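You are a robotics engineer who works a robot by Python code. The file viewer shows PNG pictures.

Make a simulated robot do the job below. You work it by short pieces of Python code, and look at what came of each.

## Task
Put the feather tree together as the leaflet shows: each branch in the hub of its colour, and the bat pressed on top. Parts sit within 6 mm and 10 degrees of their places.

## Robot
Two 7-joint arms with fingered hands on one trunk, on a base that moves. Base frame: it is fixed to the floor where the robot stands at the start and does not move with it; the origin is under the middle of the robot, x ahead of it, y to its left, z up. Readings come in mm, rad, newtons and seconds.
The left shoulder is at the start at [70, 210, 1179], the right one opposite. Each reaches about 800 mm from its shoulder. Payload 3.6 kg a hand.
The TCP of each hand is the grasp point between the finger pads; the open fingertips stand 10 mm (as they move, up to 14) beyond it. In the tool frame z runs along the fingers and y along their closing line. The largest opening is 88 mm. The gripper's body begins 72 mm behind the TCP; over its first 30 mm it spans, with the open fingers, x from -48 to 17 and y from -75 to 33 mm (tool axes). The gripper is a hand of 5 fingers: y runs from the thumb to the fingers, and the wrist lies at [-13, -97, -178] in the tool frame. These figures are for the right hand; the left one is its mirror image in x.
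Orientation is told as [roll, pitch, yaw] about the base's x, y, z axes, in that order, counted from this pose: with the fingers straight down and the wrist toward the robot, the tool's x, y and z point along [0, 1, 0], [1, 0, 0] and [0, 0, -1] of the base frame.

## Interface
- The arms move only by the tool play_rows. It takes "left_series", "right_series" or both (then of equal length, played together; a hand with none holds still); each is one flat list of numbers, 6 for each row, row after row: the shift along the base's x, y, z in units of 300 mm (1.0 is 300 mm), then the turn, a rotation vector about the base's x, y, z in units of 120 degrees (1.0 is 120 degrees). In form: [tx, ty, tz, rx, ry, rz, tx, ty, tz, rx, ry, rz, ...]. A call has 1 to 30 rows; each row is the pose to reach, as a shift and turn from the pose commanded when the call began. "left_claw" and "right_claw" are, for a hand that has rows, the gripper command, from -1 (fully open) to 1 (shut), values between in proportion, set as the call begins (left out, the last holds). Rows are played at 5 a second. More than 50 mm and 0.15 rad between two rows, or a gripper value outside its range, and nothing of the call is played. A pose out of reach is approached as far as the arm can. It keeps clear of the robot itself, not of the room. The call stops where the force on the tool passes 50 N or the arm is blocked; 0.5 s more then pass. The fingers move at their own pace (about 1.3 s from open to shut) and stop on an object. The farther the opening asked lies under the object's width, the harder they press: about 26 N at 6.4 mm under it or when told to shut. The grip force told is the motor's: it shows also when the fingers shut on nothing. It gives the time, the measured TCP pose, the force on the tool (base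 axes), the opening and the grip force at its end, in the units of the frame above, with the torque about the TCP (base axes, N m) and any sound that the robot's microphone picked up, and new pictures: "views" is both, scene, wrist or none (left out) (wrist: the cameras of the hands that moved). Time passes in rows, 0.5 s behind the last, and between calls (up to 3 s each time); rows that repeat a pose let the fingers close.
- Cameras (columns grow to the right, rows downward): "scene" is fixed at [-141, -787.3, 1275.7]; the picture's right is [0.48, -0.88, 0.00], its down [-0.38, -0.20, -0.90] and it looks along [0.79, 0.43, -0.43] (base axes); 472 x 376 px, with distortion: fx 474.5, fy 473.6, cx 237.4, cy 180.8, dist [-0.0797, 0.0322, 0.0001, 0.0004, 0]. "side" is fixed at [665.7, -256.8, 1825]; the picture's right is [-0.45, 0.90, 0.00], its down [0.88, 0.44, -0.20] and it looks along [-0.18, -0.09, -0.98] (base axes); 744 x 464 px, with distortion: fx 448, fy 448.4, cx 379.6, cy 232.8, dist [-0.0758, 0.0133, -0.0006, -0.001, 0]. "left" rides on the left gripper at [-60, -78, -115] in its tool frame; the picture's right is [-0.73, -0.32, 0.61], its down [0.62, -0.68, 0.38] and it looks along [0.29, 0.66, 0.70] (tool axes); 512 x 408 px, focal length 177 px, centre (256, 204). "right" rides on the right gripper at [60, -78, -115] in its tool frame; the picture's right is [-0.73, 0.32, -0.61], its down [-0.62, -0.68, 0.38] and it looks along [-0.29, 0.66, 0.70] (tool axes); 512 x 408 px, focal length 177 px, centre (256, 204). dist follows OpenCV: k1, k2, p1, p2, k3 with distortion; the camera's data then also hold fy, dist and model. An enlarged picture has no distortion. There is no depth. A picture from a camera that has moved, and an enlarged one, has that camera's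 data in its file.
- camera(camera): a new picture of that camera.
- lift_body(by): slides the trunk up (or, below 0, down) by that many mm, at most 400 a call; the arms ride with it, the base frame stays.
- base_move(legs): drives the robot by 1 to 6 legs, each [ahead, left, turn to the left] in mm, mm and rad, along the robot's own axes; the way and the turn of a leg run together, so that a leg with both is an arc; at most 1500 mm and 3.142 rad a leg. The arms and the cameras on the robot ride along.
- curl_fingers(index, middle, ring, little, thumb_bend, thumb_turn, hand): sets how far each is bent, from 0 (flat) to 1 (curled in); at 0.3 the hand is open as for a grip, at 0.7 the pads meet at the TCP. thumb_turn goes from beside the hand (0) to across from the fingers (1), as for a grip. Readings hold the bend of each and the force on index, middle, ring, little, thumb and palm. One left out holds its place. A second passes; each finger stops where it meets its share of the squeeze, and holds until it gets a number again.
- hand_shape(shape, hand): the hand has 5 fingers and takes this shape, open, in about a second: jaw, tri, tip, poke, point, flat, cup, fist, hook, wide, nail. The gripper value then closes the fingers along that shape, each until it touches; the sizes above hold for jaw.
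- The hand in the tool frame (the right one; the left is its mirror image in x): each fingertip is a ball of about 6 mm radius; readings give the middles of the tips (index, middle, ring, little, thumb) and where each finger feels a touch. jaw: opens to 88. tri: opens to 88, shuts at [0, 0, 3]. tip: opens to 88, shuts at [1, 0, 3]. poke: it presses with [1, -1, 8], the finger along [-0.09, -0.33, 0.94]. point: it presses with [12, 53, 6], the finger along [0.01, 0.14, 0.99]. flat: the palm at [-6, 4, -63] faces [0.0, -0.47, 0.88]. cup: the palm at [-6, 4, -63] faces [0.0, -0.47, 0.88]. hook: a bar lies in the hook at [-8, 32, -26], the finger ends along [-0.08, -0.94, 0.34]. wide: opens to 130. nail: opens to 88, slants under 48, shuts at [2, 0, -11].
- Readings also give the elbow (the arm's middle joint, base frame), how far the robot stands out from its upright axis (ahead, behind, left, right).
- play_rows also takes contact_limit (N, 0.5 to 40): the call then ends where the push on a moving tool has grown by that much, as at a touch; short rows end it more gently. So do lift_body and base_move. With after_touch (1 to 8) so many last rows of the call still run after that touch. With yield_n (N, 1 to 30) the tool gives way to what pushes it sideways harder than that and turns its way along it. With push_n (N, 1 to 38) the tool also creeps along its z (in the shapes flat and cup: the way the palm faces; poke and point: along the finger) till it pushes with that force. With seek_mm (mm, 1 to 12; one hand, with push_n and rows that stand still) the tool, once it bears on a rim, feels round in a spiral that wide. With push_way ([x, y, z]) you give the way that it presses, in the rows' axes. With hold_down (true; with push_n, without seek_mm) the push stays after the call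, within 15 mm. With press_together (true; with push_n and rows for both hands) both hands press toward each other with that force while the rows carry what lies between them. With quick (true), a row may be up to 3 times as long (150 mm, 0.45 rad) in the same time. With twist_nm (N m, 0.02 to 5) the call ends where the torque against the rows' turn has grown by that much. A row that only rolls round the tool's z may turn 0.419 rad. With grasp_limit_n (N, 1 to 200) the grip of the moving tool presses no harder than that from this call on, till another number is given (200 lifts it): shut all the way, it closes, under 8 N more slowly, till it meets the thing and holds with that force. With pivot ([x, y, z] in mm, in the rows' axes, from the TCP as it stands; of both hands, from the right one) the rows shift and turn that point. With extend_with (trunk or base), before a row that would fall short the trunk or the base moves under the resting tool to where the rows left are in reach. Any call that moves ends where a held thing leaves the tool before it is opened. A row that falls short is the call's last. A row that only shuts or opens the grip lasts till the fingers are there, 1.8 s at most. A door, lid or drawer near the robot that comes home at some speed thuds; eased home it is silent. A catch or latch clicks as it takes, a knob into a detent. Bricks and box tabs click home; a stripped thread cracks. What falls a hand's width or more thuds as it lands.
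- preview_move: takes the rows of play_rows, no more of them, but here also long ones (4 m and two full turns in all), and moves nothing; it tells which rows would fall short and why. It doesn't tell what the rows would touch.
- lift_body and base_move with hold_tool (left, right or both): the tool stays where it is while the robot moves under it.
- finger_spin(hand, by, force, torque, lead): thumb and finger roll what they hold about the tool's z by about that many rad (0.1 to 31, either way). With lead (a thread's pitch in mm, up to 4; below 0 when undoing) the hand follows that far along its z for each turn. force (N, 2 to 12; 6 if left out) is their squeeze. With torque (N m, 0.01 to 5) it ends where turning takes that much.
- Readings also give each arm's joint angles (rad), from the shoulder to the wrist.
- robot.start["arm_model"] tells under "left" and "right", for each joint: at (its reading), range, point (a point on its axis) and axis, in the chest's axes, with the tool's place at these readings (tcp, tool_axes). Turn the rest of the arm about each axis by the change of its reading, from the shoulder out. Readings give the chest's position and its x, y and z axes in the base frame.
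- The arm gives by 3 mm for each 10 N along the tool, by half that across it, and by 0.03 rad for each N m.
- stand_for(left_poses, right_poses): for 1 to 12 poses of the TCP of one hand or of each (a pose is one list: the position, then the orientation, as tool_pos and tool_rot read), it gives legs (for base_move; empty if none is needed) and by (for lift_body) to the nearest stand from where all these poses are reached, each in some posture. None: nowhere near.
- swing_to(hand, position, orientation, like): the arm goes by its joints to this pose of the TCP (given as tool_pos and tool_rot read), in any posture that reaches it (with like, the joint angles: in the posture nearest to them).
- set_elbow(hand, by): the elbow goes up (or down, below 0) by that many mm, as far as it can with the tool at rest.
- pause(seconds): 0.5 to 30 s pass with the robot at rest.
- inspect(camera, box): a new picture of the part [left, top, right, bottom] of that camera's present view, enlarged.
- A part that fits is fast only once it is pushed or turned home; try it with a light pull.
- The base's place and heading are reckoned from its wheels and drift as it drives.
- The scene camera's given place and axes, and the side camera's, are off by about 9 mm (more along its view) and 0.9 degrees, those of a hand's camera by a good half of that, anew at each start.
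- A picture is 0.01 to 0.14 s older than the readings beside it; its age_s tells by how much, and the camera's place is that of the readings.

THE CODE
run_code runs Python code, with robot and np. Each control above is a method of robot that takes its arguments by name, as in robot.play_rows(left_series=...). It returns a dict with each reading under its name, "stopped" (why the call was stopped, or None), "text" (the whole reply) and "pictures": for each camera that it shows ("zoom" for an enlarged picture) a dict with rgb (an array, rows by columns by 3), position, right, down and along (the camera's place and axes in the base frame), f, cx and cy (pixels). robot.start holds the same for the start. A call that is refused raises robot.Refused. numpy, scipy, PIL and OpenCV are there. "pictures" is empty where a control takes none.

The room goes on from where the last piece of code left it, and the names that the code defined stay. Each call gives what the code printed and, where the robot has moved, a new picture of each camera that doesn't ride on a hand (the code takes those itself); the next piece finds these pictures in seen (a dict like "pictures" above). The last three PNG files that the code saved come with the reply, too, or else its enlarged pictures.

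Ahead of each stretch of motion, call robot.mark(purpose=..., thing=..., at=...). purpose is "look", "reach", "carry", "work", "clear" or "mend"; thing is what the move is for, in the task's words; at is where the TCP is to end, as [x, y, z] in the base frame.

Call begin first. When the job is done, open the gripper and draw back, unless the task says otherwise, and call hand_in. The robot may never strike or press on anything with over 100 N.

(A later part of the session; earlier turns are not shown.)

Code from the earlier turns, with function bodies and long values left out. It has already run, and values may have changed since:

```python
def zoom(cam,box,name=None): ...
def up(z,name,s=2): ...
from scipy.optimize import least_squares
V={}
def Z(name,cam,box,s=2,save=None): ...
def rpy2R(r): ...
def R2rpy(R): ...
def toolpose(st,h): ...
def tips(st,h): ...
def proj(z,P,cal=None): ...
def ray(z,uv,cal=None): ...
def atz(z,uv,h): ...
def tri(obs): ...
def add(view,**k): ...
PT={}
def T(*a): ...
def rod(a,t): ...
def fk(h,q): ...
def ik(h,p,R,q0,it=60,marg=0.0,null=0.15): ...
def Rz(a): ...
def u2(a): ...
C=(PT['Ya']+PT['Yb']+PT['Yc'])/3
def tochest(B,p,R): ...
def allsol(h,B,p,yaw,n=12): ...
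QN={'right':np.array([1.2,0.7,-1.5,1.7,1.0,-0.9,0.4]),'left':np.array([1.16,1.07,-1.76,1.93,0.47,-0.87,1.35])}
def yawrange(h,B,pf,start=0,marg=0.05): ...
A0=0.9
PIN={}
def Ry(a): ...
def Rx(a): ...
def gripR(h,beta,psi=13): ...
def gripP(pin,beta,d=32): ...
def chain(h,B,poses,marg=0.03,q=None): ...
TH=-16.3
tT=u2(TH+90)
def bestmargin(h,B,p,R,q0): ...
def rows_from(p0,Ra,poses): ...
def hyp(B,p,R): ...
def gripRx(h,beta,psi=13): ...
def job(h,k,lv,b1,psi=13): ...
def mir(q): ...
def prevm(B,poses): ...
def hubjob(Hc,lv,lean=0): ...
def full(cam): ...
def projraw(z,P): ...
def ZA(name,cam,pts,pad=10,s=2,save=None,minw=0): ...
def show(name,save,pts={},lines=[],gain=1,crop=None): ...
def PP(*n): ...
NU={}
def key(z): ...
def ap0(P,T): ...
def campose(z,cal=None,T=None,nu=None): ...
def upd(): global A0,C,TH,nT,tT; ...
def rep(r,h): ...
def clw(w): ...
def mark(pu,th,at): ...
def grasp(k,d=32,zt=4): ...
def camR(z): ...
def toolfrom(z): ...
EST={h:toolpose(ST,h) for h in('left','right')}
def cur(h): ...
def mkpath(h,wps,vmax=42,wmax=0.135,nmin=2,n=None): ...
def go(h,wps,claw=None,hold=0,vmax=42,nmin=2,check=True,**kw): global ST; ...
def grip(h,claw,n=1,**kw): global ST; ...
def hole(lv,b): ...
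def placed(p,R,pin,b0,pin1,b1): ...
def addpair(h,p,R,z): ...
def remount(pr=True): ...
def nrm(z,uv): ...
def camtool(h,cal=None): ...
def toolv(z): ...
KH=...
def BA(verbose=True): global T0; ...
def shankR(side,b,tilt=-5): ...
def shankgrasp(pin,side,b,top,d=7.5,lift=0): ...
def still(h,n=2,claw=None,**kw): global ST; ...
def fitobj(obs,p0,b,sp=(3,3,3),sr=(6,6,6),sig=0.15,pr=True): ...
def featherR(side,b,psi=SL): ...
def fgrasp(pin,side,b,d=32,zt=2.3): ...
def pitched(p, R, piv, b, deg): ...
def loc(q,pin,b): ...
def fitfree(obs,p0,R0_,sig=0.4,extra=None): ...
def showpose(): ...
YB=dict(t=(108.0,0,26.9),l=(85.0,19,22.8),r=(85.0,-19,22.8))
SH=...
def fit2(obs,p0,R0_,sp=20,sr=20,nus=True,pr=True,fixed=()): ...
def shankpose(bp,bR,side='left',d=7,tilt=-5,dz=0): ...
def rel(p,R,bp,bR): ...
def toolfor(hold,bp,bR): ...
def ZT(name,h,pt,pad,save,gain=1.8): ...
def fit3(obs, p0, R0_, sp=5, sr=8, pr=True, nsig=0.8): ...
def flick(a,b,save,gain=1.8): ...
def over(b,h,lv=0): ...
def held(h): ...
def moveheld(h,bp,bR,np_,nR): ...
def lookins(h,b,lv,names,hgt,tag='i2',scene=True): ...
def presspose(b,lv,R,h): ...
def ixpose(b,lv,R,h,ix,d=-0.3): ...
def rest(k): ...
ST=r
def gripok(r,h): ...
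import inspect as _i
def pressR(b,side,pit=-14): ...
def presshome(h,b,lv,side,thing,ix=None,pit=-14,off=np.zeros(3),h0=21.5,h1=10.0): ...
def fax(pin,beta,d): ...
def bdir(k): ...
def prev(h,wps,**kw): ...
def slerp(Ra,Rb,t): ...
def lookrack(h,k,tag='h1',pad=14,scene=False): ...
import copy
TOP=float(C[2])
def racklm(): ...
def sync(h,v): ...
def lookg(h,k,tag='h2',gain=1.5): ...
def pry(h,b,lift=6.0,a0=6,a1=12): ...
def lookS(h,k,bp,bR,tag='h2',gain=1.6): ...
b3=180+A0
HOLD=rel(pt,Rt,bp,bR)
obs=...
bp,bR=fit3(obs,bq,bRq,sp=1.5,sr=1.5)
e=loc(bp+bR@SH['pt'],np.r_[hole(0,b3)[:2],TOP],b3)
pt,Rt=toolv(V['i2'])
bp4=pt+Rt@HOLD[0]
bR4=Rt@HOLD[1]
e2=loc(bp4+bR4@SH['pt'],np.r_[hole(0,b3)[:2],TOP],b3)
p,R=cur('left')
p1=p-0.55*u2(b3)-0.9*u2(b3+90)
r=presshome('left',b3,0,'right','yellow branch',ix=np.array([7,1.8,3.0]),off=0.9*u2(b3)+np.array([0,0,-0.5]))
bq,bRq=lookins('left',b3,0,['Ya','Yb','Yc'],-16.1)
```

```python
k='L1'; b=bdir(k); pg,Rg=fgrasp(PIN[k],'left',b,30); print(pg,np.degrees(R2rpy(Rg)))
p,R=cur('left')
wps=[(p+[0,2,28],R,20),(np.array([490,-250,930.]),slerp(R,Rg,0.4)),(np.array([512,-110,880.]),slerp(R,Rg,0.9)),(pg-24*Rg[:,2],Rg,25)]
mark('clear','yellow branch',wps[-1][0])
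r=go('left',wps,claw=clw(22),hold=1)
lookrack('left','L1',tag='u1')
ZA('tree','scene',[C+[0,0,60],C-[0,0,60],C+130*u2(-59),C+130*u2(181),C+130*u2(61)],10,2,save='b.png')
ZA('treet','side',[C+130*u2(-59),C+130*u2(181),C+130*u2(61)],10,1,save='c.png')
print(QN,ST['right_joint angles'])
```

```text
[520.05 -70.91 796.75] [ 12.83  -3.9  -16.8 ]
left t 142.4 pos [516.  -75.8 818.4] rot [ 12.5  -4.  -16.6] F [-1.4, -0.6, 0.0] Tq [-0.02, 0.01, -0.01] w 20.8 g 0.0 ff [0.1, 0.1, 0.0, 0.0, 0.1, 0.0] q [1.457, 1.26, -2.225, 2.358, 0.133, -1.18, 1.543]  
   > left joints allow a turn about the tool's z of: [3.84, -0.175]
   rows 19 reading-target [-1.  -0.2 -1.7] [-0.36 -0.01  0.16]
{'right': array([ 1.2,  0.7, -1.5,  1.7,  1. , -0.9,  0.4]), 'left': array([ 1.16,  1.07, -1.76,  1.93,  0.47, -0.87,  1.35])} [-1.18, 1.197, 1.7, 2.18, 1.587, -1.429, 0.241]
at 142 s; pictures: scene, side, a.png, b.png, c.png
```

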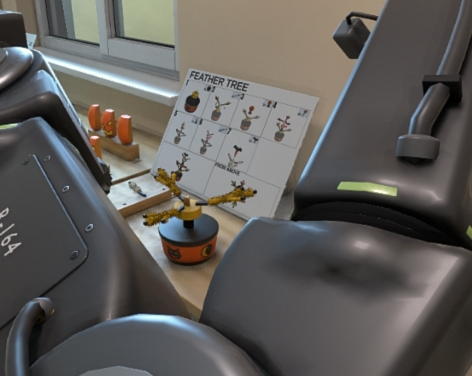

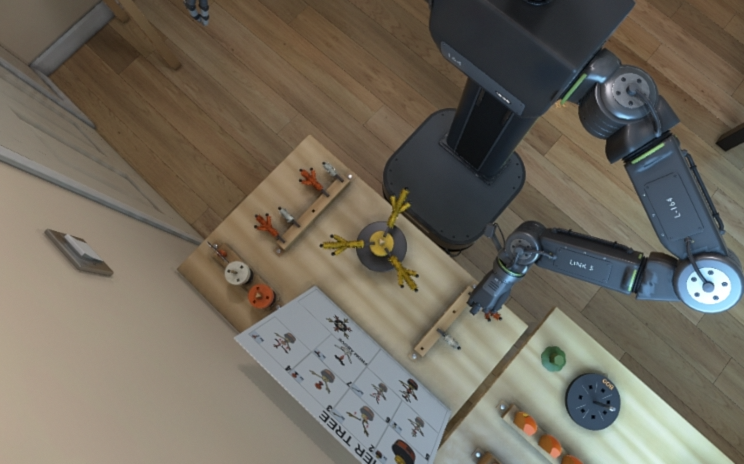

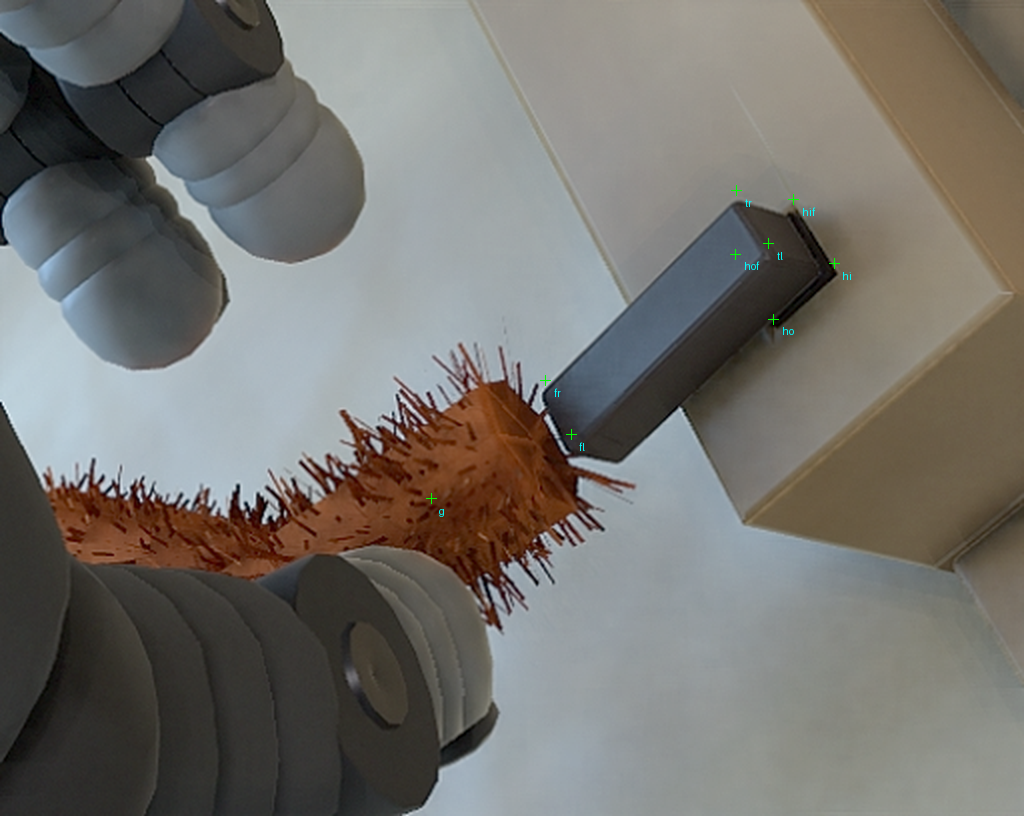

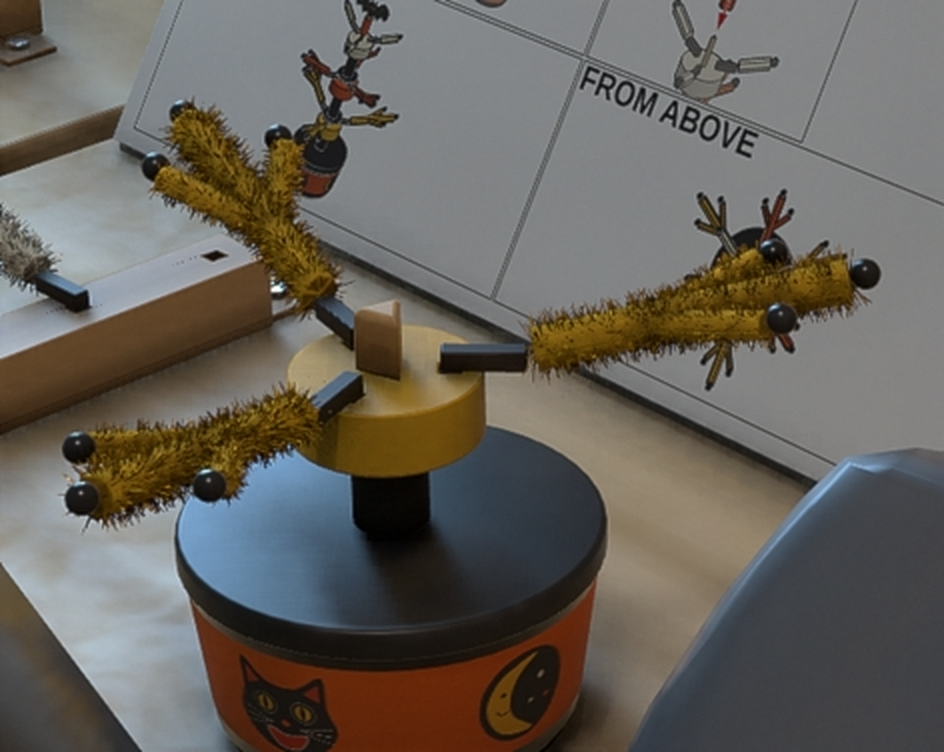

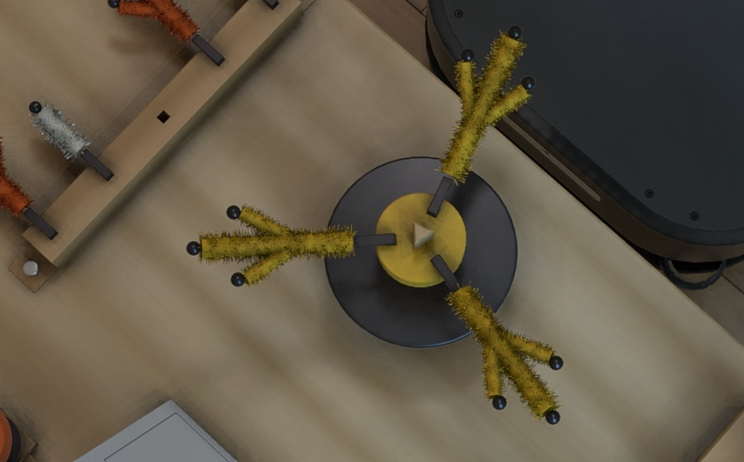

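```python
print(ST['chest position'],ST['chest axes'],ST['right_elbow'],ST['right_tool_pos'],ST['trunk travel left (down, up)'])
V['sdF']=full('side'); V['scF']=full('scene')
print('board TR',tri([('sdF',(235,337)),('scF',(319,97))]),'BR',atz('sdF',(316,286),765),'BL',atz('sdF',(451,411),765))
HO=(PT['Oa']+PT['Ob']+PT['Oc'])/3; HW=(PT['Wa']+PT['Wb']+PT['Wc'])/3; print(HO,HW)
for k in('Oa','Ob','Oc'): d=PT[k]-HO; print(k,np.hypot(*d[:2]),np.degrees(np.arctan2(d[1],d[0])))
for k in('Wa','Wb','Wc'): d=PT[k]-HW; print(k,np.hypot(*d[:2]),np.degrees(np.arctan2(d[1],d[0])))
ZA('sdH2','side',[HO,HW,np.array([675,-700,830.]),HO+[0,0,-80]],16,1,save='a.png')
```

```text
[64.1, -248.0, 1168.1] [[0.9635, -0.2676, -0.0012], [0.2676, 0.9635, 0.0005], [0.001, -0.0008, 1.0]] [-85.0, -732.9, 1140.2] [270.1, -776.7, 1100.8] [-709.0, 231.0]
board TR [ 791.99 -467.85 1026.11] BR [ 651.38 -425.84  765.  ] BL [762.64 -29.01 765.  ]
[ 725.86 -513.53  838.84] [ 705.27 -585.5   838.88]
Oa 17.005636064970954 -135.71151210628975
Ob 16.967183236839006 -15.80656806701939
Oc 17.01084193814768 104.12884901676014
Wa 16.910395639972283 164.1510009545528
Wb 16.97294867692443 -76.13637735474992
Wc 17.01529469946712 44.18946310156067
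at 142 s; pictures: a.png
```

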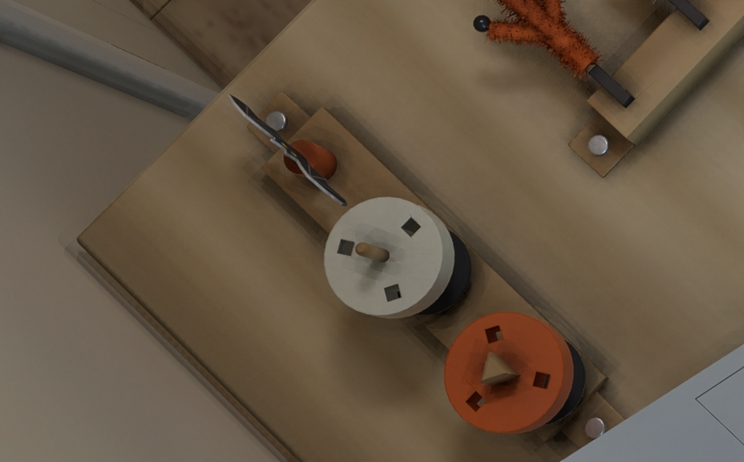

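```python
def chest(st=None):
    st=st or ST; return np.array(st['chest position'],float),np.array(st['chest axes'],float).T
def fkw(h,q):
    c,Rc=chest(); p,R,P,A=fk(h,np.array(q,float)); return c+Rc@p,Rc@R,c+P@Rc.T
def ikw(h,p,R,q0,**k):
    c,Rc=chest(); return ik(h,Rc.T@(p-c),Rc.T@R,q0,**k)
q0=np.array(ST['right_joint angles']); print(fkw('right',q0)[0])
Rh=rpy2R([0,0,np.radians(TH)])
for tgt in ([560,-600,1010],[620,-560,960],[500,-660,1040]):
    q1,e,m=ikw('right',np.array(tgt,float),Rh,QN['right']); print(tgt,q1.round(2),e,m)
    for t in np.linspace(0,1,7):
        p,R,P=fkw('right',q0+t*(q1-q0)); print('   ',p.round(0),'elbow',P[3].round(0),'wrist',P[5].round(0))
for nm,p,R in (('hub',HO-[0,0,6],Rh),('tree',C+[0,0,66],Rz(17)@Rh),('tree+',C+[0,0,140],Rz(17)@Rh)):
    q1,e,m=ikw('right',p,R,QN['right']); print(nm,q1.round(2),e,m,fkw('right',q1)[2][[3,5]].round(0))
```

```text
[ 269.   -773.13 1102.27]
[560, -600, 1010] [ 1.7   0.91 -1.67  1.84  1.1  -1.18  1.05] 1.5892007094316133e-07 0.22998916295922056
    [ 269. -773. 1102.] elbow [ -83. -731. 1140.] wrist [ 172. -760. 1280.]
    [ 305. -765. 1049.] elbow [ -58. -732. 1083.] wrist [ 196. -783. 1219.]
    [ 370. -724. 1010.] elbow [  -5. -737. 1042.] wrist [ 256. -773. 1171.]
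    [ 442. -659.  995.] elbow [  66. -742. 1030.] wrist [ 333. -730. 1151.]
    [ 499. -594.  995.] elbow [ 138. -746. 1055.] wrist [ 401. -665. 1157.]
    [ 536. -564.  997.] elbow [ 193. -746. 1113.] wrist [ 443. -607. 1172.]
    [ 560. -600. 1010.] elbow [ 215. -740. 1192.] wrist [ 463. -586. 1188.]
[620, -560, 960] [ 1.55  0.68 -1.64  1.6   0.99 -1.13  1.08] 1.2106154018628756e-07 0.2795774472841235
    [ 269. -773. 1102.] elbow [ -83. -731. 1140.] wrist [ 172. -760. 1280.]
    [ 295. -783. 1035.] elbow [ -66. -726. 1076.] wrist [ 186. -799. 1206.]
    [ 362. -747.  974.] elbow [ -14. -724. 1022.] wrist [ 247. -798. 1133.]
    [ 451. -671.  942.] elbow [  67. -723.  997.] wrist [ 342. -750. 1094.]
    [ 527. -583.  936.] elbow [ 157. -720. 1013.] wrist [ 433. -668. 1095.]
    [ 579. -531.  939.] elbow [ 233. -712. 1072.] wrist [ 492. -585. 1115.]
    [ 620. -560.  960.] elbow [ 276. -699. 1162.] wrist [ 523. -546. 1138.]
[500, -660, 1040] [ 1.7   1.18 -1.56  1.97  1.18 -1.23  0.87] 2.146573129375309e-07 0.1871150685138281
    [ 269. -773. 1102.] elbow [ -83. -731. 1140.] wrist [ 172. -760. 1280.]
    [ 311. -756. 1062.] elbow [ -52. -738. 1094.] wrist [ 204. -771. 1233.]
    [ 368. -719. 1038.] elbow [  -3. -748. 1068.] wrist [ 256. -758. 1203.]
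    [ 422. -674. 1030.] elbow [  52. -757. 1067.] wrist [ 314. -725. 1194.]
    [ 463. -638. 1030.] elbow [ 100. -764. 1091.] wrist [ 361. -685. 1199.]
    [ 489. -630. 1032.] elbow [ 132. -768. 1135.] wrist [ 391. -654. 1208.]
    [ 500. -660. 1040.] elbow [ 139. -767. 1187.] wrist [ 403. -646. 1218.]
hub [ 1.23  0.15 -1.41  0.74  0.82 -0.89  0.79] 4.574978257410623e-07 0.5254774854638411 [[ 350. -562. 1070.]
 [ 629. -499. 1011.]]
tree [ 1.79  0.28 -1.98  2.03  0.91 -1.15  1.7 ] 3.121729059886068e-07 0.2590804071016237 [[ 345. -602. 1224.]
 [ 411. -341. 1110.]]
tree+ [ 2.02  0.29 -1.95  2.05  1.15 -1.11  1.64] 2.296970802412351e-07 0.3023878330058456 [[ 324. -600. 1289.]
 [ 411. -341. 1184.]]
at 142 s; pictures: none, as the robot has not moved
```

```python
tgt=np.array([615,-570,975.]); q1,e,m=ikw('right',tgt,Rh,QN['right'])
pgH=HO-[0,0,6]
mark('reach','orange hub',pgH)
r=robot.swing_to(hand='right',position=[float(v) for v in tgt],orientation=[0,0,float(np.radians(TH))],like=[float(v) for v in q1]); ST=r; rep(r,'right'); rep(r,'left')
EST['right']=(tgt,Rh)
r=robot.hand_shape(shape='tri',hand='right'); ST=r; print(r['right_fingertips'],r['right_elbow'],r['chest position'])
Y=prev('right',[(HO+[-8,-3,75],Rh),(HO+[0,0,32],Rh,20)])
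```

```text
right t 147.5 pos [ 614.7 -569.3  975.7] rot [ -0.1   0.2 -16. ] F [-0.7, 0.4, 0.1] Tq [0.0, 0.01, 0.01] w 87.8 g 0.0 ff [0.1, 0.1, 0.0, 0.1, 0.0, 0.0] q [1.538, 0.716, -1.581, 1.637, 0.995, -1.178, 1.049]  
left t 147.5 pos [516.9 -74.6 817.8] rot [ 12.4  -4.  -16.6] F [0.3, 0.7, -0.5] Tq [-0.02, 0.0, 0.03] w 20.8 g 0.0 ff [0.1, 0.1, 0.1, 0.1, 0.0, 0.1] q [1.412, 1.264, -2.189, 2.354, 0.119, -1.182, 1.539]  
[[6.9, 48.8, 1.5], [-7.0, 50.4, 3.0], [-21.1, -7.0, -41.7], [-30.2, -8.7, -47.8], [-0.1, -50.0, 0.2]] [265.9, -708.7, 1166.0] [65.1, -246.6, 1172.6]
8 every row is in reach
at 148 s; pictures: scene, side
```

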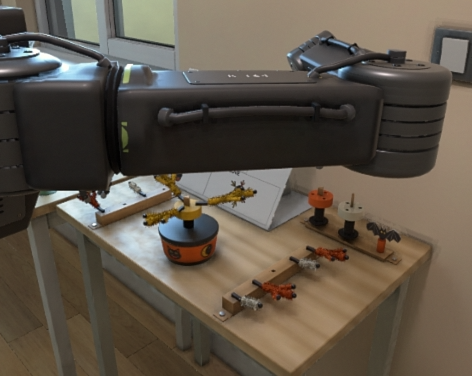

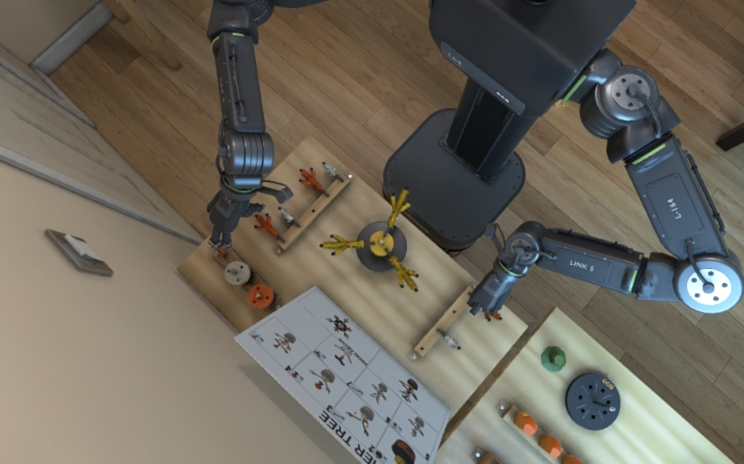

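```python
BATc=np.array([684,-657.5,800.])
z=ZA('scHub','scene',[HO+[0,0,20],HW+[0,0,30],BATc+[0,-45,35],HO-[0,0,75],BATc-[0,0,35]],10,2)
show('scHub','a.png',{k:PT[k] for k in ['Wa','Wb','Wc','Oa','Ob','Oc','bHr']},gain=1.5)
z=ZA('rHub','right',[HO+[0,0,20],HW+[0,0,30],HO-[0,0,75],HW-[0,0,75],PT['R5t'],PT['R5hi']],10,2)
show('rHub','b.png',{k:PT[k] for k in ['Wa','Wb','Wc','Oa','Ob','Oc','bHr','bHl','R5t','R5n','R5f','R4t']},gain=1.5)
z=full('right'); z['s']=2; z['ep']=1; V['rF']=z; t=tips(ST,'right')
show('rF','c.png',{'I':t[0],'M':t[1],'T':t[4]}|{k:PT[k] for k in ['Wa','Oa','R5t','R4t','Ya']},gain=1.3)
```

```text
at 148 s; pictures: a.png, b.png, c.png
```

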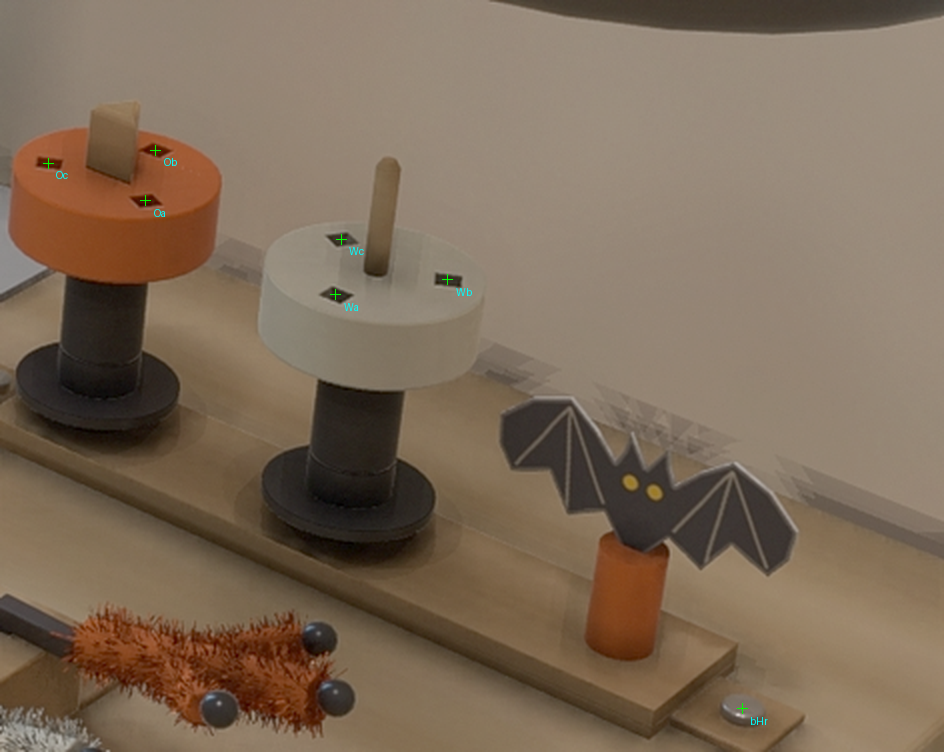

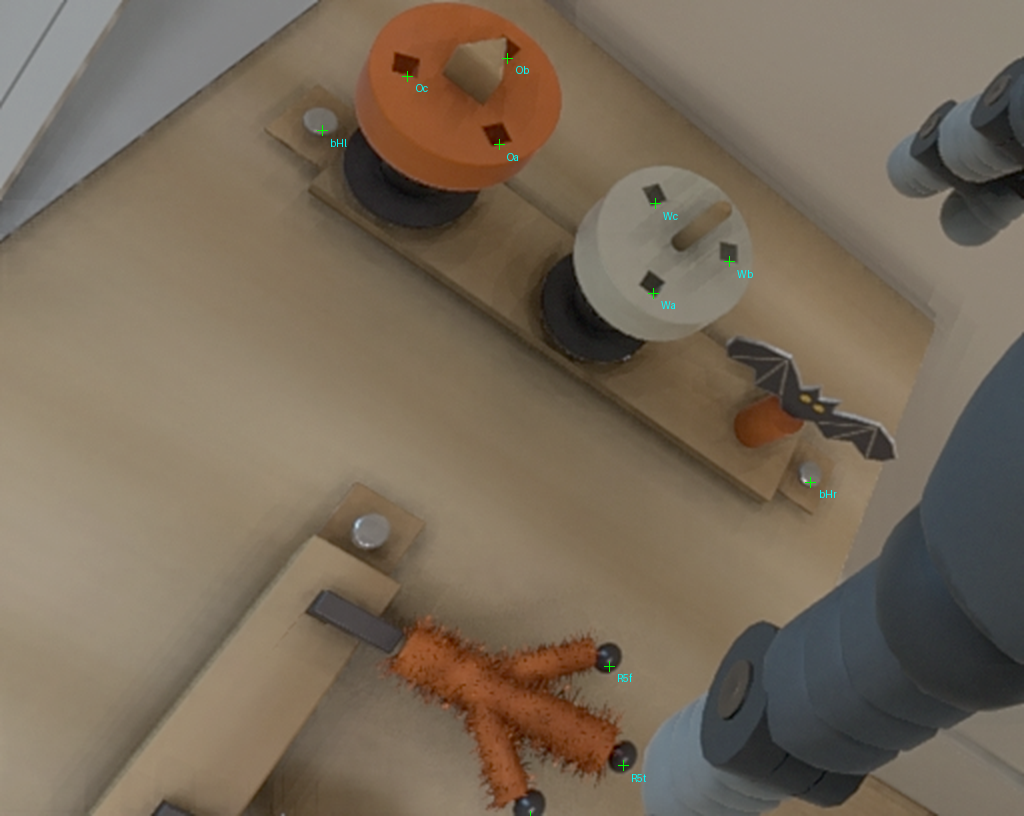

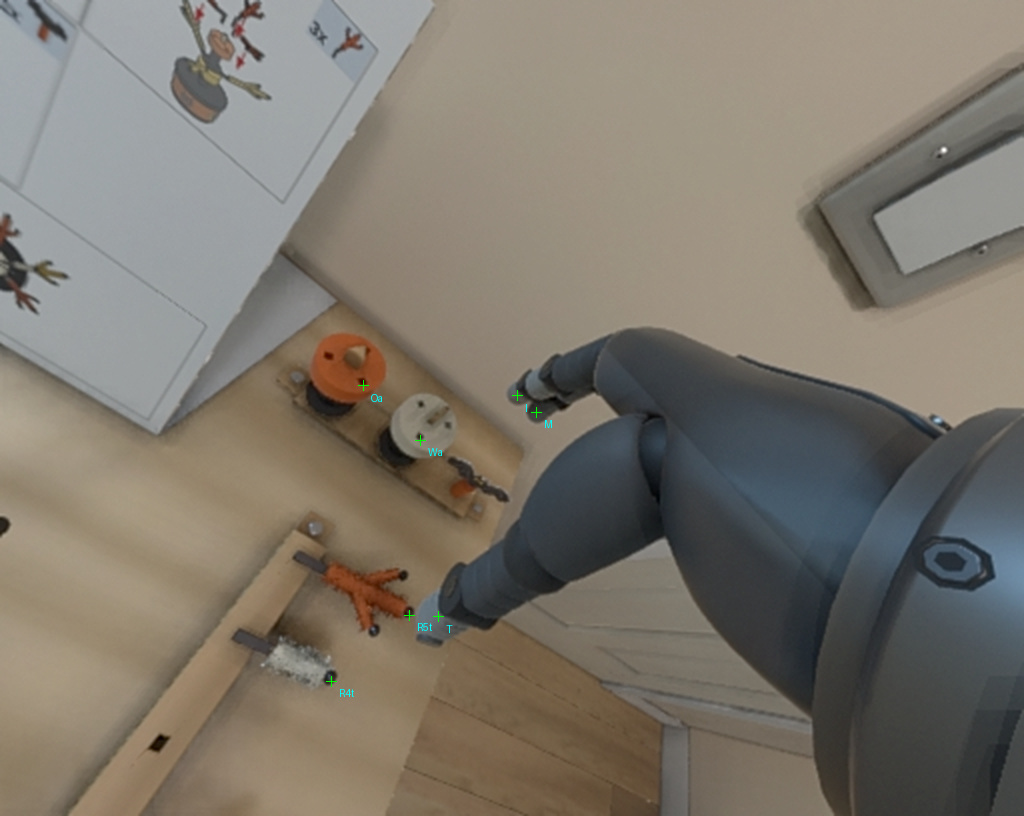

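```python
add('rHub',Oc=(405,64),Oa=(497,134),Wc=(654,194),Wa=(652,282),Wb=(729,252),bHl=(320,121),bHr=(810,472),R5f=(608,657),R5t=(623,756),R5n=(530,803))
add('scHub',Oc=(48,163),Oa=(146,201),Ob=(156,150),Wa=(336,294),Wb=(448,280),Wc=(342,239),bHr=(742,707),R5f=(318,638),R5t=(336,697),R5n=(219,708))
TIPS_R1=np.array(ST['right_fingertips'])
r=go('right',[(HO+[-8,-3,75],Rh),(HO+[0,0,30],Rh,20)],claw=clw(72),hold=1)
t=tips(ST,'right')
z=ZA('rHub2','right',[HO+30*tT,HW-30*tT,HO-[0,0,75]+25*tT,t[0],t[1],t[4]],10,2)
show('rHub2','a.png',{k:PT[k] for k in ['Wa','Wb','Wc','Oa','Ob','Oc','bHl']}|{'I':t[0],'M':t[1],'T':t[4]},gain=1.5)
print(ST['right_fingertips'],KH)
```

```text
right t 150.5 pos [ 727.9 -513.1  867.9] rot [ -0.1   0.2 -16. ] F [0.6, 0.2, -0.6] Tq [0.03, -0.05, -0.02] w 73.2 g 0.0 ff [0.0, 0.1, 0.0, 0.1, 0.0, 0.0] q [1.363, 0.204, -1.606, 0.852, 0.972, -0.909, 0.883]  
   > right joints allow a turn about the tool's z of: [0.524, -0.698]
   rows 9 reading-target [ 2.   0.4 -0.9] [-0.05  0.25 -0.13]
[[7.0, 42.4, 2.9], [-7.0, 41.8, 2.9], [-21.1, -6.1, -47.1], [-31.1, -6.7, -52.1], [0.0, -42.7, 3.2]] [('left', array([0.02, 0.07]), array([-7.1, 22.3,  3.4])), ('left', array([-0.04,  0.12]), array([ 6.9, 22.2,  2.7]))]
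at 151 s; pictures: scene, side, a.png
```

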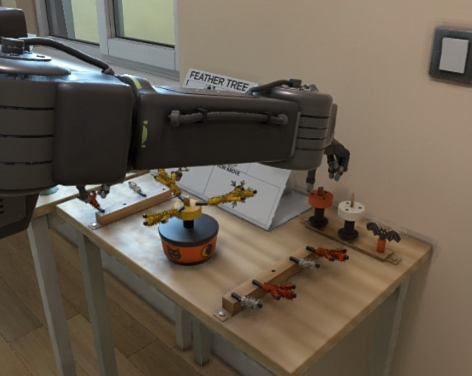

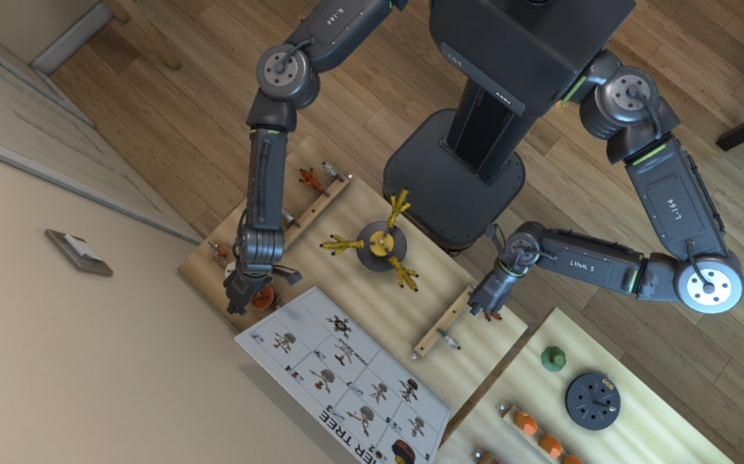

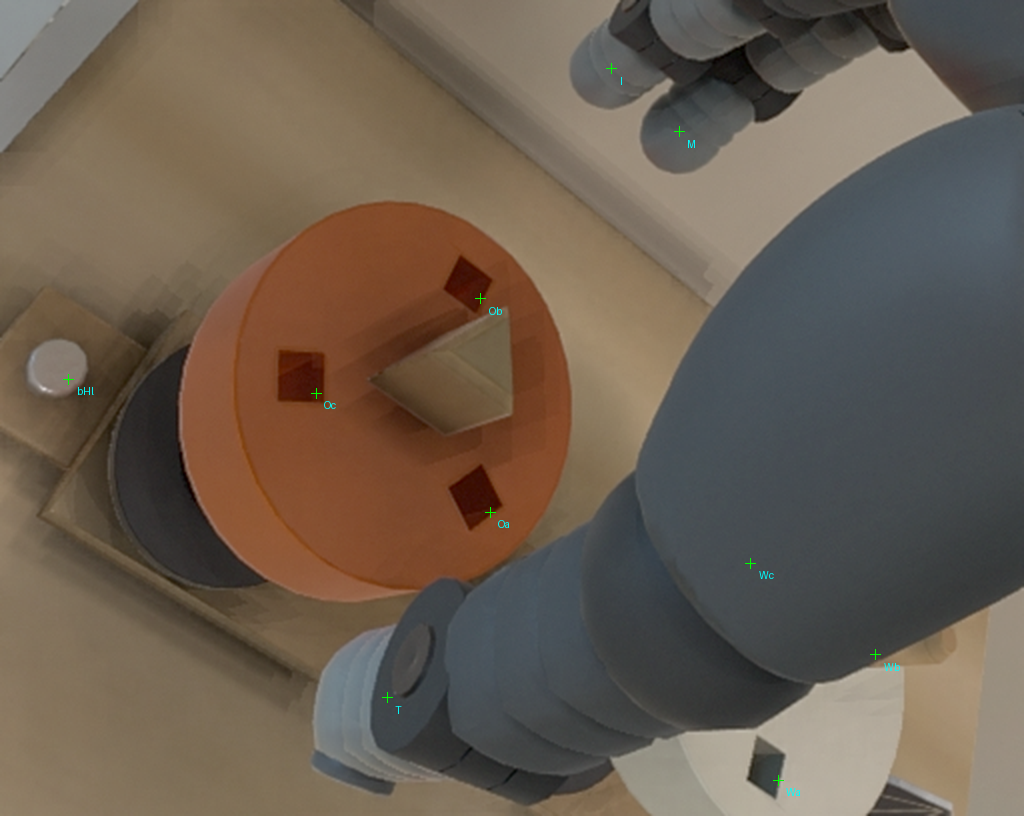

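```python
add('rHub2',Oc=(301,376),Ob=(467,284),Oa=(475,497),Wa=(767,767),bHl=(57,366))
KH.append(('right',np.array(nrm(V['rHub2'],(609,70))),np.array([7.0,42.1,2.9]))); KH.append(('right',np.array(nrm(V['rHub2'],(680,133))),np.array([-7.0,42.1,2.9])))
KH.append(('right',np.array(nrm(V['rHub'],(915,170))),np.array([7.0,49.2,1.9]))); KH.append(('right',np.array(nrm(V['rHub'],(968,216))),np.array([-7.0,50,2.8])))
NUB=copy.deepcopy(NU); PTB=copy.deepcopy(PT)
BA()
for n in ['R1t','R5t','Ya','Wa','Oa','L1t']: print(n,PT[n],(PT[n]-PTB[n]).round(1))
print(NU[key(V['rHub'])],NU[key(V['rHub2'])])
upd(); racklm(); TOP=float(C[2]); HO=(PT['Oa']+PT['Ob']+PT['Oc'])/3; HW=(PT['Wa']+PT['Wb']+PT['Wc'])/3
def locate(v,obs,ns=3.0,rs=3.0,pr=True):
    # pose of a hand camera from known landmarks, loose prior
    z=V[v]; k=key(z)
    def f(x):
        nu=dict(NU); nu[k]=x*[1,1,1,.001,.001,.001]; c,Rc=campose(z,None,None,nu); r=[x/[ns,ns,ns,rs,rs,rs]]
        for o in obs:
            w=V[o[0]] if len(o)==3 else z; m,uv=o[-2:]
            P=PT[m] if isinstance(m,str) else m; q=(P-c)@Rc; r.append((q[:2]-nrm(w,uv)*q[2])/0.2)
        return np.concatenate(r)
    s=least_squares(f,np.zeros(6)); NU[k]=s.x*[1,1,1,.001,.001,.001]
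    if pr: print('nu',s.x.round(1),'res',s.fun[6:].round(1),'tool',toolv(z)[0])
    return toolv(z)
print(toolv(V['rHub2'])[0],HO)
pt,Rt=locate('rHub2',[('Oc',(301,376)),('Ob',(467,284)),('Oa',(475,497)),('Wa',(767,767)),('bHl',(57,366))])
print('hub in tool',Rt.T@(HO-pt))
ZA('sc2','scene',[HO+[0,0,50],HO-[0,0,30]+50*tT,HO-50*tT],6,2); tt=pt+np.array(ST['right_fingertips'])@Rt.T
show('sc2','a.png',{'I':tt[0],'M':tt[1],'T':tt[4]},gain=1.6)
```

```text
res LcFO sdL [-0.73  0.16]
res LcFI sdL [0.51 0.03]
res LcFI rL [0.85 0.49]
kh left [ 0.07 -0.14]
kh left [ 0.37 -0.06]
kh right [-0.2   0.13]
kh right [-0.44 -0.27]
kh right [ 0.36 -0.25]
kh right [ 0.11 -0.2 ]
cost 142.348044834828 545 T0 [-0.27  4.17  0.29]
scene [-3.5 -5.3 -0.6] [ 0.54  0.26 -0.47]
side [ 4.4 -4.9 11.2] [-0.33 -0.23  0.4 ]
left [-1.8 -2.3  3.1] [-0.2  -0.53 -0.47]
right [ 4.7 -2.6  5.3] [-0.08  0.4  -0.07]
R1t [ 387.57 -539.46  801.4 ] [ 1.5  0.2 -0.9]
R5t [ 572.52 -619.2   807.42] [ 1.7  0.4 -0.9]
Ya [ 492.03 -326.21  865.13] [ 1.2  0.6 -0.8]
Wa [ 690.81 -580.28  838.11] [ 1.8  0.6 -0.7]
Oa [ 715.45 -524.69  838.1 ] [ 1.8  0.7 -0.8]
L1t [536.14 -16.73 807.42] [ 0.8  1.  -0.9]
[-0.42  1.01  0.35 -0.   -0.    0.  ] [ 0.93  0.77  0.21 -0.    0.   -0.  ]
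[ 727.67 -514.13  867.48] [ 727.65 -512.77  838.03]
nu [ 1.1  0.9  0.3  0.2 -1.1 -0.5] res [-0.5  0.2  0.4 -0.2  0.7 -0.  -0.4 -0.2 -0.2  0.2] tool [ 727.68 -514.23  867.42]
hub in tool [ 1.44 -0.27 29.39]
at 151 s; pictures: a.png
```

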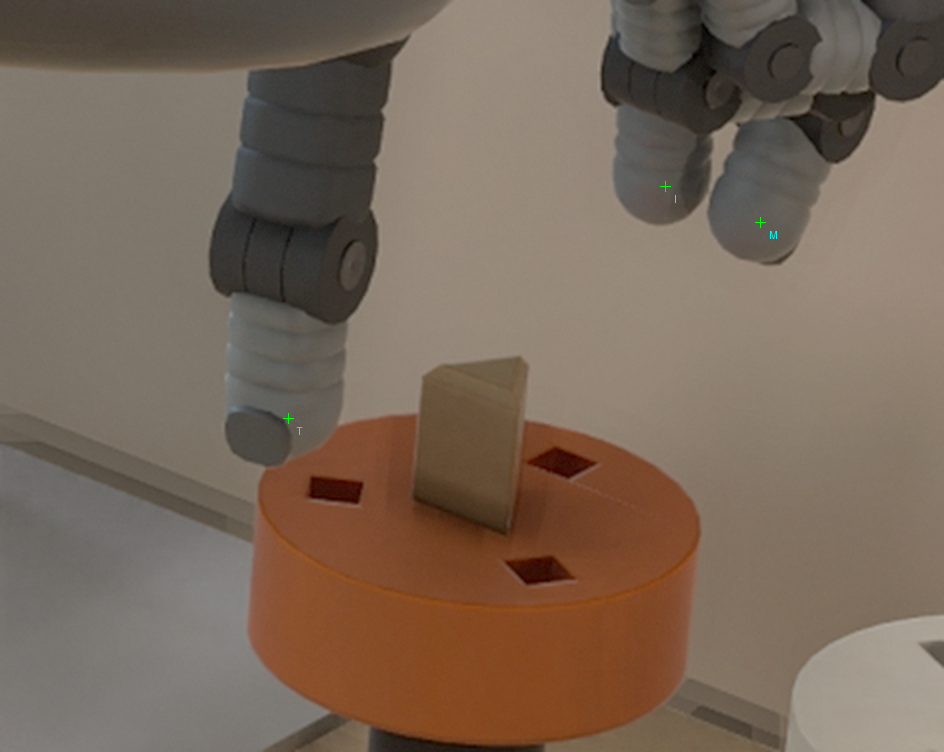

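```python
src=_i.getsource(BA)
src=src.replace("        for g in SAME:","""        for hv,sv,uv,Pp in FT:
            pc,Rc=campose(V[hv],cal,T,nu); t_,Rm_=camtool(V[hv]['cam'],cal); Rt_=Rc@Rm_.T; W=pc-Rt_@t_+Rt_@Pp
            p,R=campose(V[sv],cal,T,nu); q=(W-p)@R; ee=q[:2]-nrm(V[sv],uv)*q[2]; r.append(ee/0.4)
            if rep: print('ft',hv,ee.round(2))
        for g in SAME:""")
BAsrc=src; exec(src)
V['scTip1']=V['sc2']
FT=[('rHub2','scTip1',(662,176),np.array([7,42.1,2.9])),('rHub2','scTip1',(759,213),np.array([-7,42.1,2.9])),('rHub2','scTip1',(284,405),np.array([0,-42.7,2.8]))]
PTB=copy.deepcopy(PT); BA()
for n in ['R1t','R5t','Ya','Wa','Oa','L1t']: print(n,PT[n],(PT[n]-PTB[n]).round(1))
upd(); TOP=float(C[2]); HO=(PT['Oa']+PT['Ob']+PT['Oc'])/3; HW=(PT['Wa']+PT['Wb']+PT['Wc'])/3
RT=float(np.mean([PIN[k][2] for k in('R1','R2','R4','R5','L1','L3')])-3.45); racklm(); print('RT',RT,'TOP',TOP,C,A0,TH)
pt,Rt=locate('rHub2',[('Oc',(301,376)),('Ob',(467,284)),('Oa',(475,497)),('Wa',(767,767)),('bHl',(57,366))])
print('hub in tool',Rt.T@(HO-pt))
# hub profile overlay
def circ(c,r,z,n=48): return [np.r_[c[:2]+r*u2(a)[:2],z] for a in np.linspace(0,360,n)]
show('scHub','a.png',lines=[circ(HW,26,HW[2]),circ(HW,26,HW[2]-18),circ(HW,21,HW[2]-61),circ(HW,21,HW[2]-63.5),circ(HW,10.5,HW[2]-70.5),circ(HO,21,HO[2]-63.5)],gain=1.8)
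show('hubL','b.png',lines=[circ(HW,26,HW[2]),circ(HW,26,HW[2]-18),circ(HW,21,HW[2]-61),circ(HW,21,HW[2]-63.5),circ(HW,10.5,HW[2]-70.5)],gain=1.8)
```

```text
res LcFO sdL [-0.73  0.17]
res LcFI sdL [0.51 0.02]
res LcFI rL [0.85 0.5 ]
kh left [ 0.01 -0.17]
kh left [ 0.28 -0.06]
kh right [ 0.   -0.04]
kh right [-0.2  -0.42]
kh right [ 0.57 -0.44]
kh right [ 0.35 -0.36]
ft rHub2 [-0.17  0.38]
ft rHub2 [-0.06  0.05]
ft rHub2 [0.03 0.2 ]
cost 144.64889268896755 551 T0 [-0.26  4.23  0.29]
scene [-3.4 -4.9 -0.8] [ 0.54  0.26 -0.47]
side [ 4.3 -4.8 11. ] [-0.34 -0.23  0.41]
left [-1.7 -2.2  3.6] [-0.19 -0.54 -0.46]
right [ 4.5 -2.4  5.9] [-0.08  0.41 -0.06]
R1t [ 387.79 -539.54  800.68] [ 0.2 -0.1 -0.7]
R5t [ 572.87 -619.37  806.71] [ 0.3 -0.2 -0.7]
Ya [ 492.33 -326.14  864.48] [ 0.3  0.1 -0.6]
Wa [ 691.22 -580.44  837.46] [ 0.4 -0.2 -0.6]
Oa [ 715.91 -524.81  837.44] [ 0.5 -0.1 -0.7]
L1t [536.52 -16.39 806.71] [ 0.4  0.3 -0.7]
RT 784.965696588146 TOP 864.5145267251437 [ 509.34 -325.77  864.51] 1.1832762237656596 -15.832385862496134
nu [ 1.1  0.6  0.2  0.2 -1.  -0.4] res [-0.5  0.2  0.4 -0.2  0.7 -0.  -0.4 -0.2 -0.2  0.2] tool [ 727.92 -514.04  867.58]
hub in tool [ 1.23  0.06 30.22]
at 151 s; pictures: a.png, b.png
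```

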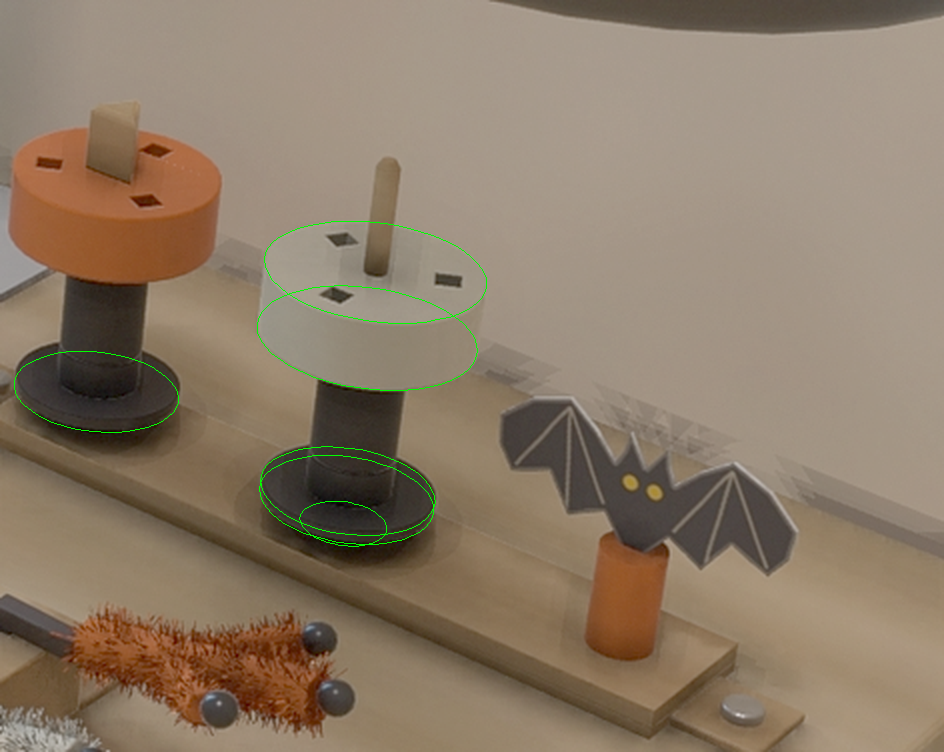

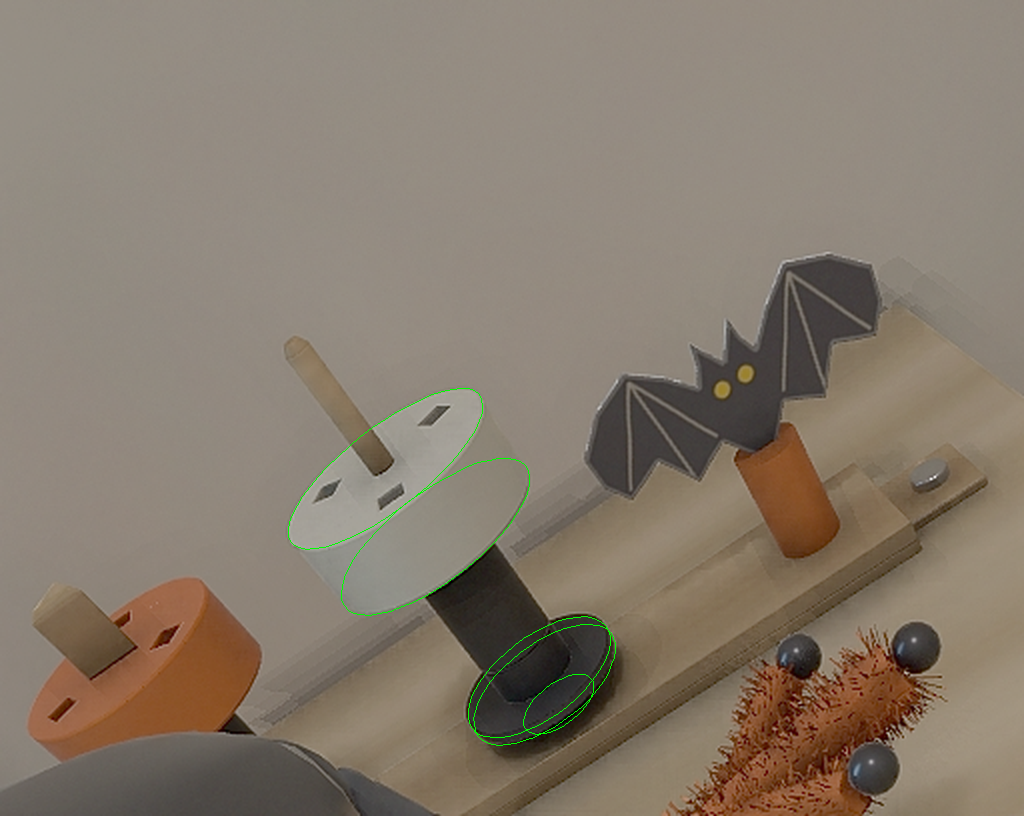

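```python
t=tips(ST,'left'); print(ST['left_fingertips'],ST['left_tool_pos'])
lookrack('left','L1',tag='lL1')
ZA('scTip2','scene',[t[0],t[1],t[4],PT['L1hi'],PT['L1t']],6,2)
pt,Rt=toolv(V['lL1']); tt=pt+np.array(ST['left_fingertips'])@Rt.T
show('scTip2','b.png',{'I':tt[0],'M':tt[1],'T':tt[4]}|{k:PT[k] for k in('L1t','L1n','L1f','L1hi','L1ho')},gain=1.7)
ZA('lL1b','left',[PT['L1hi'],PT['L3t'],PT['L3hi'],PT['L4hi'],PT['L2hi'],PT['bLn']],8,2)
show('lL1b','c.png',{k:PT[k] for k in('L3t','L1hi','L1ho','L2hi','L2hof','L3hi','L3ho','L4hi','L4hof','bLn','LcFO','LcFI')},gain=1.3)
```

```text
[[-7.1, 17.0, 3.8], [7.3, 17.6, 4.8], [20.5, -6.2, -46.1], [30.6, -6.7, -52.7], [-0.2, -18.0, 2.5]] [517.1, -74.1, 817.7]
at 151 s; pictures: a.png, b.png, c.png
```

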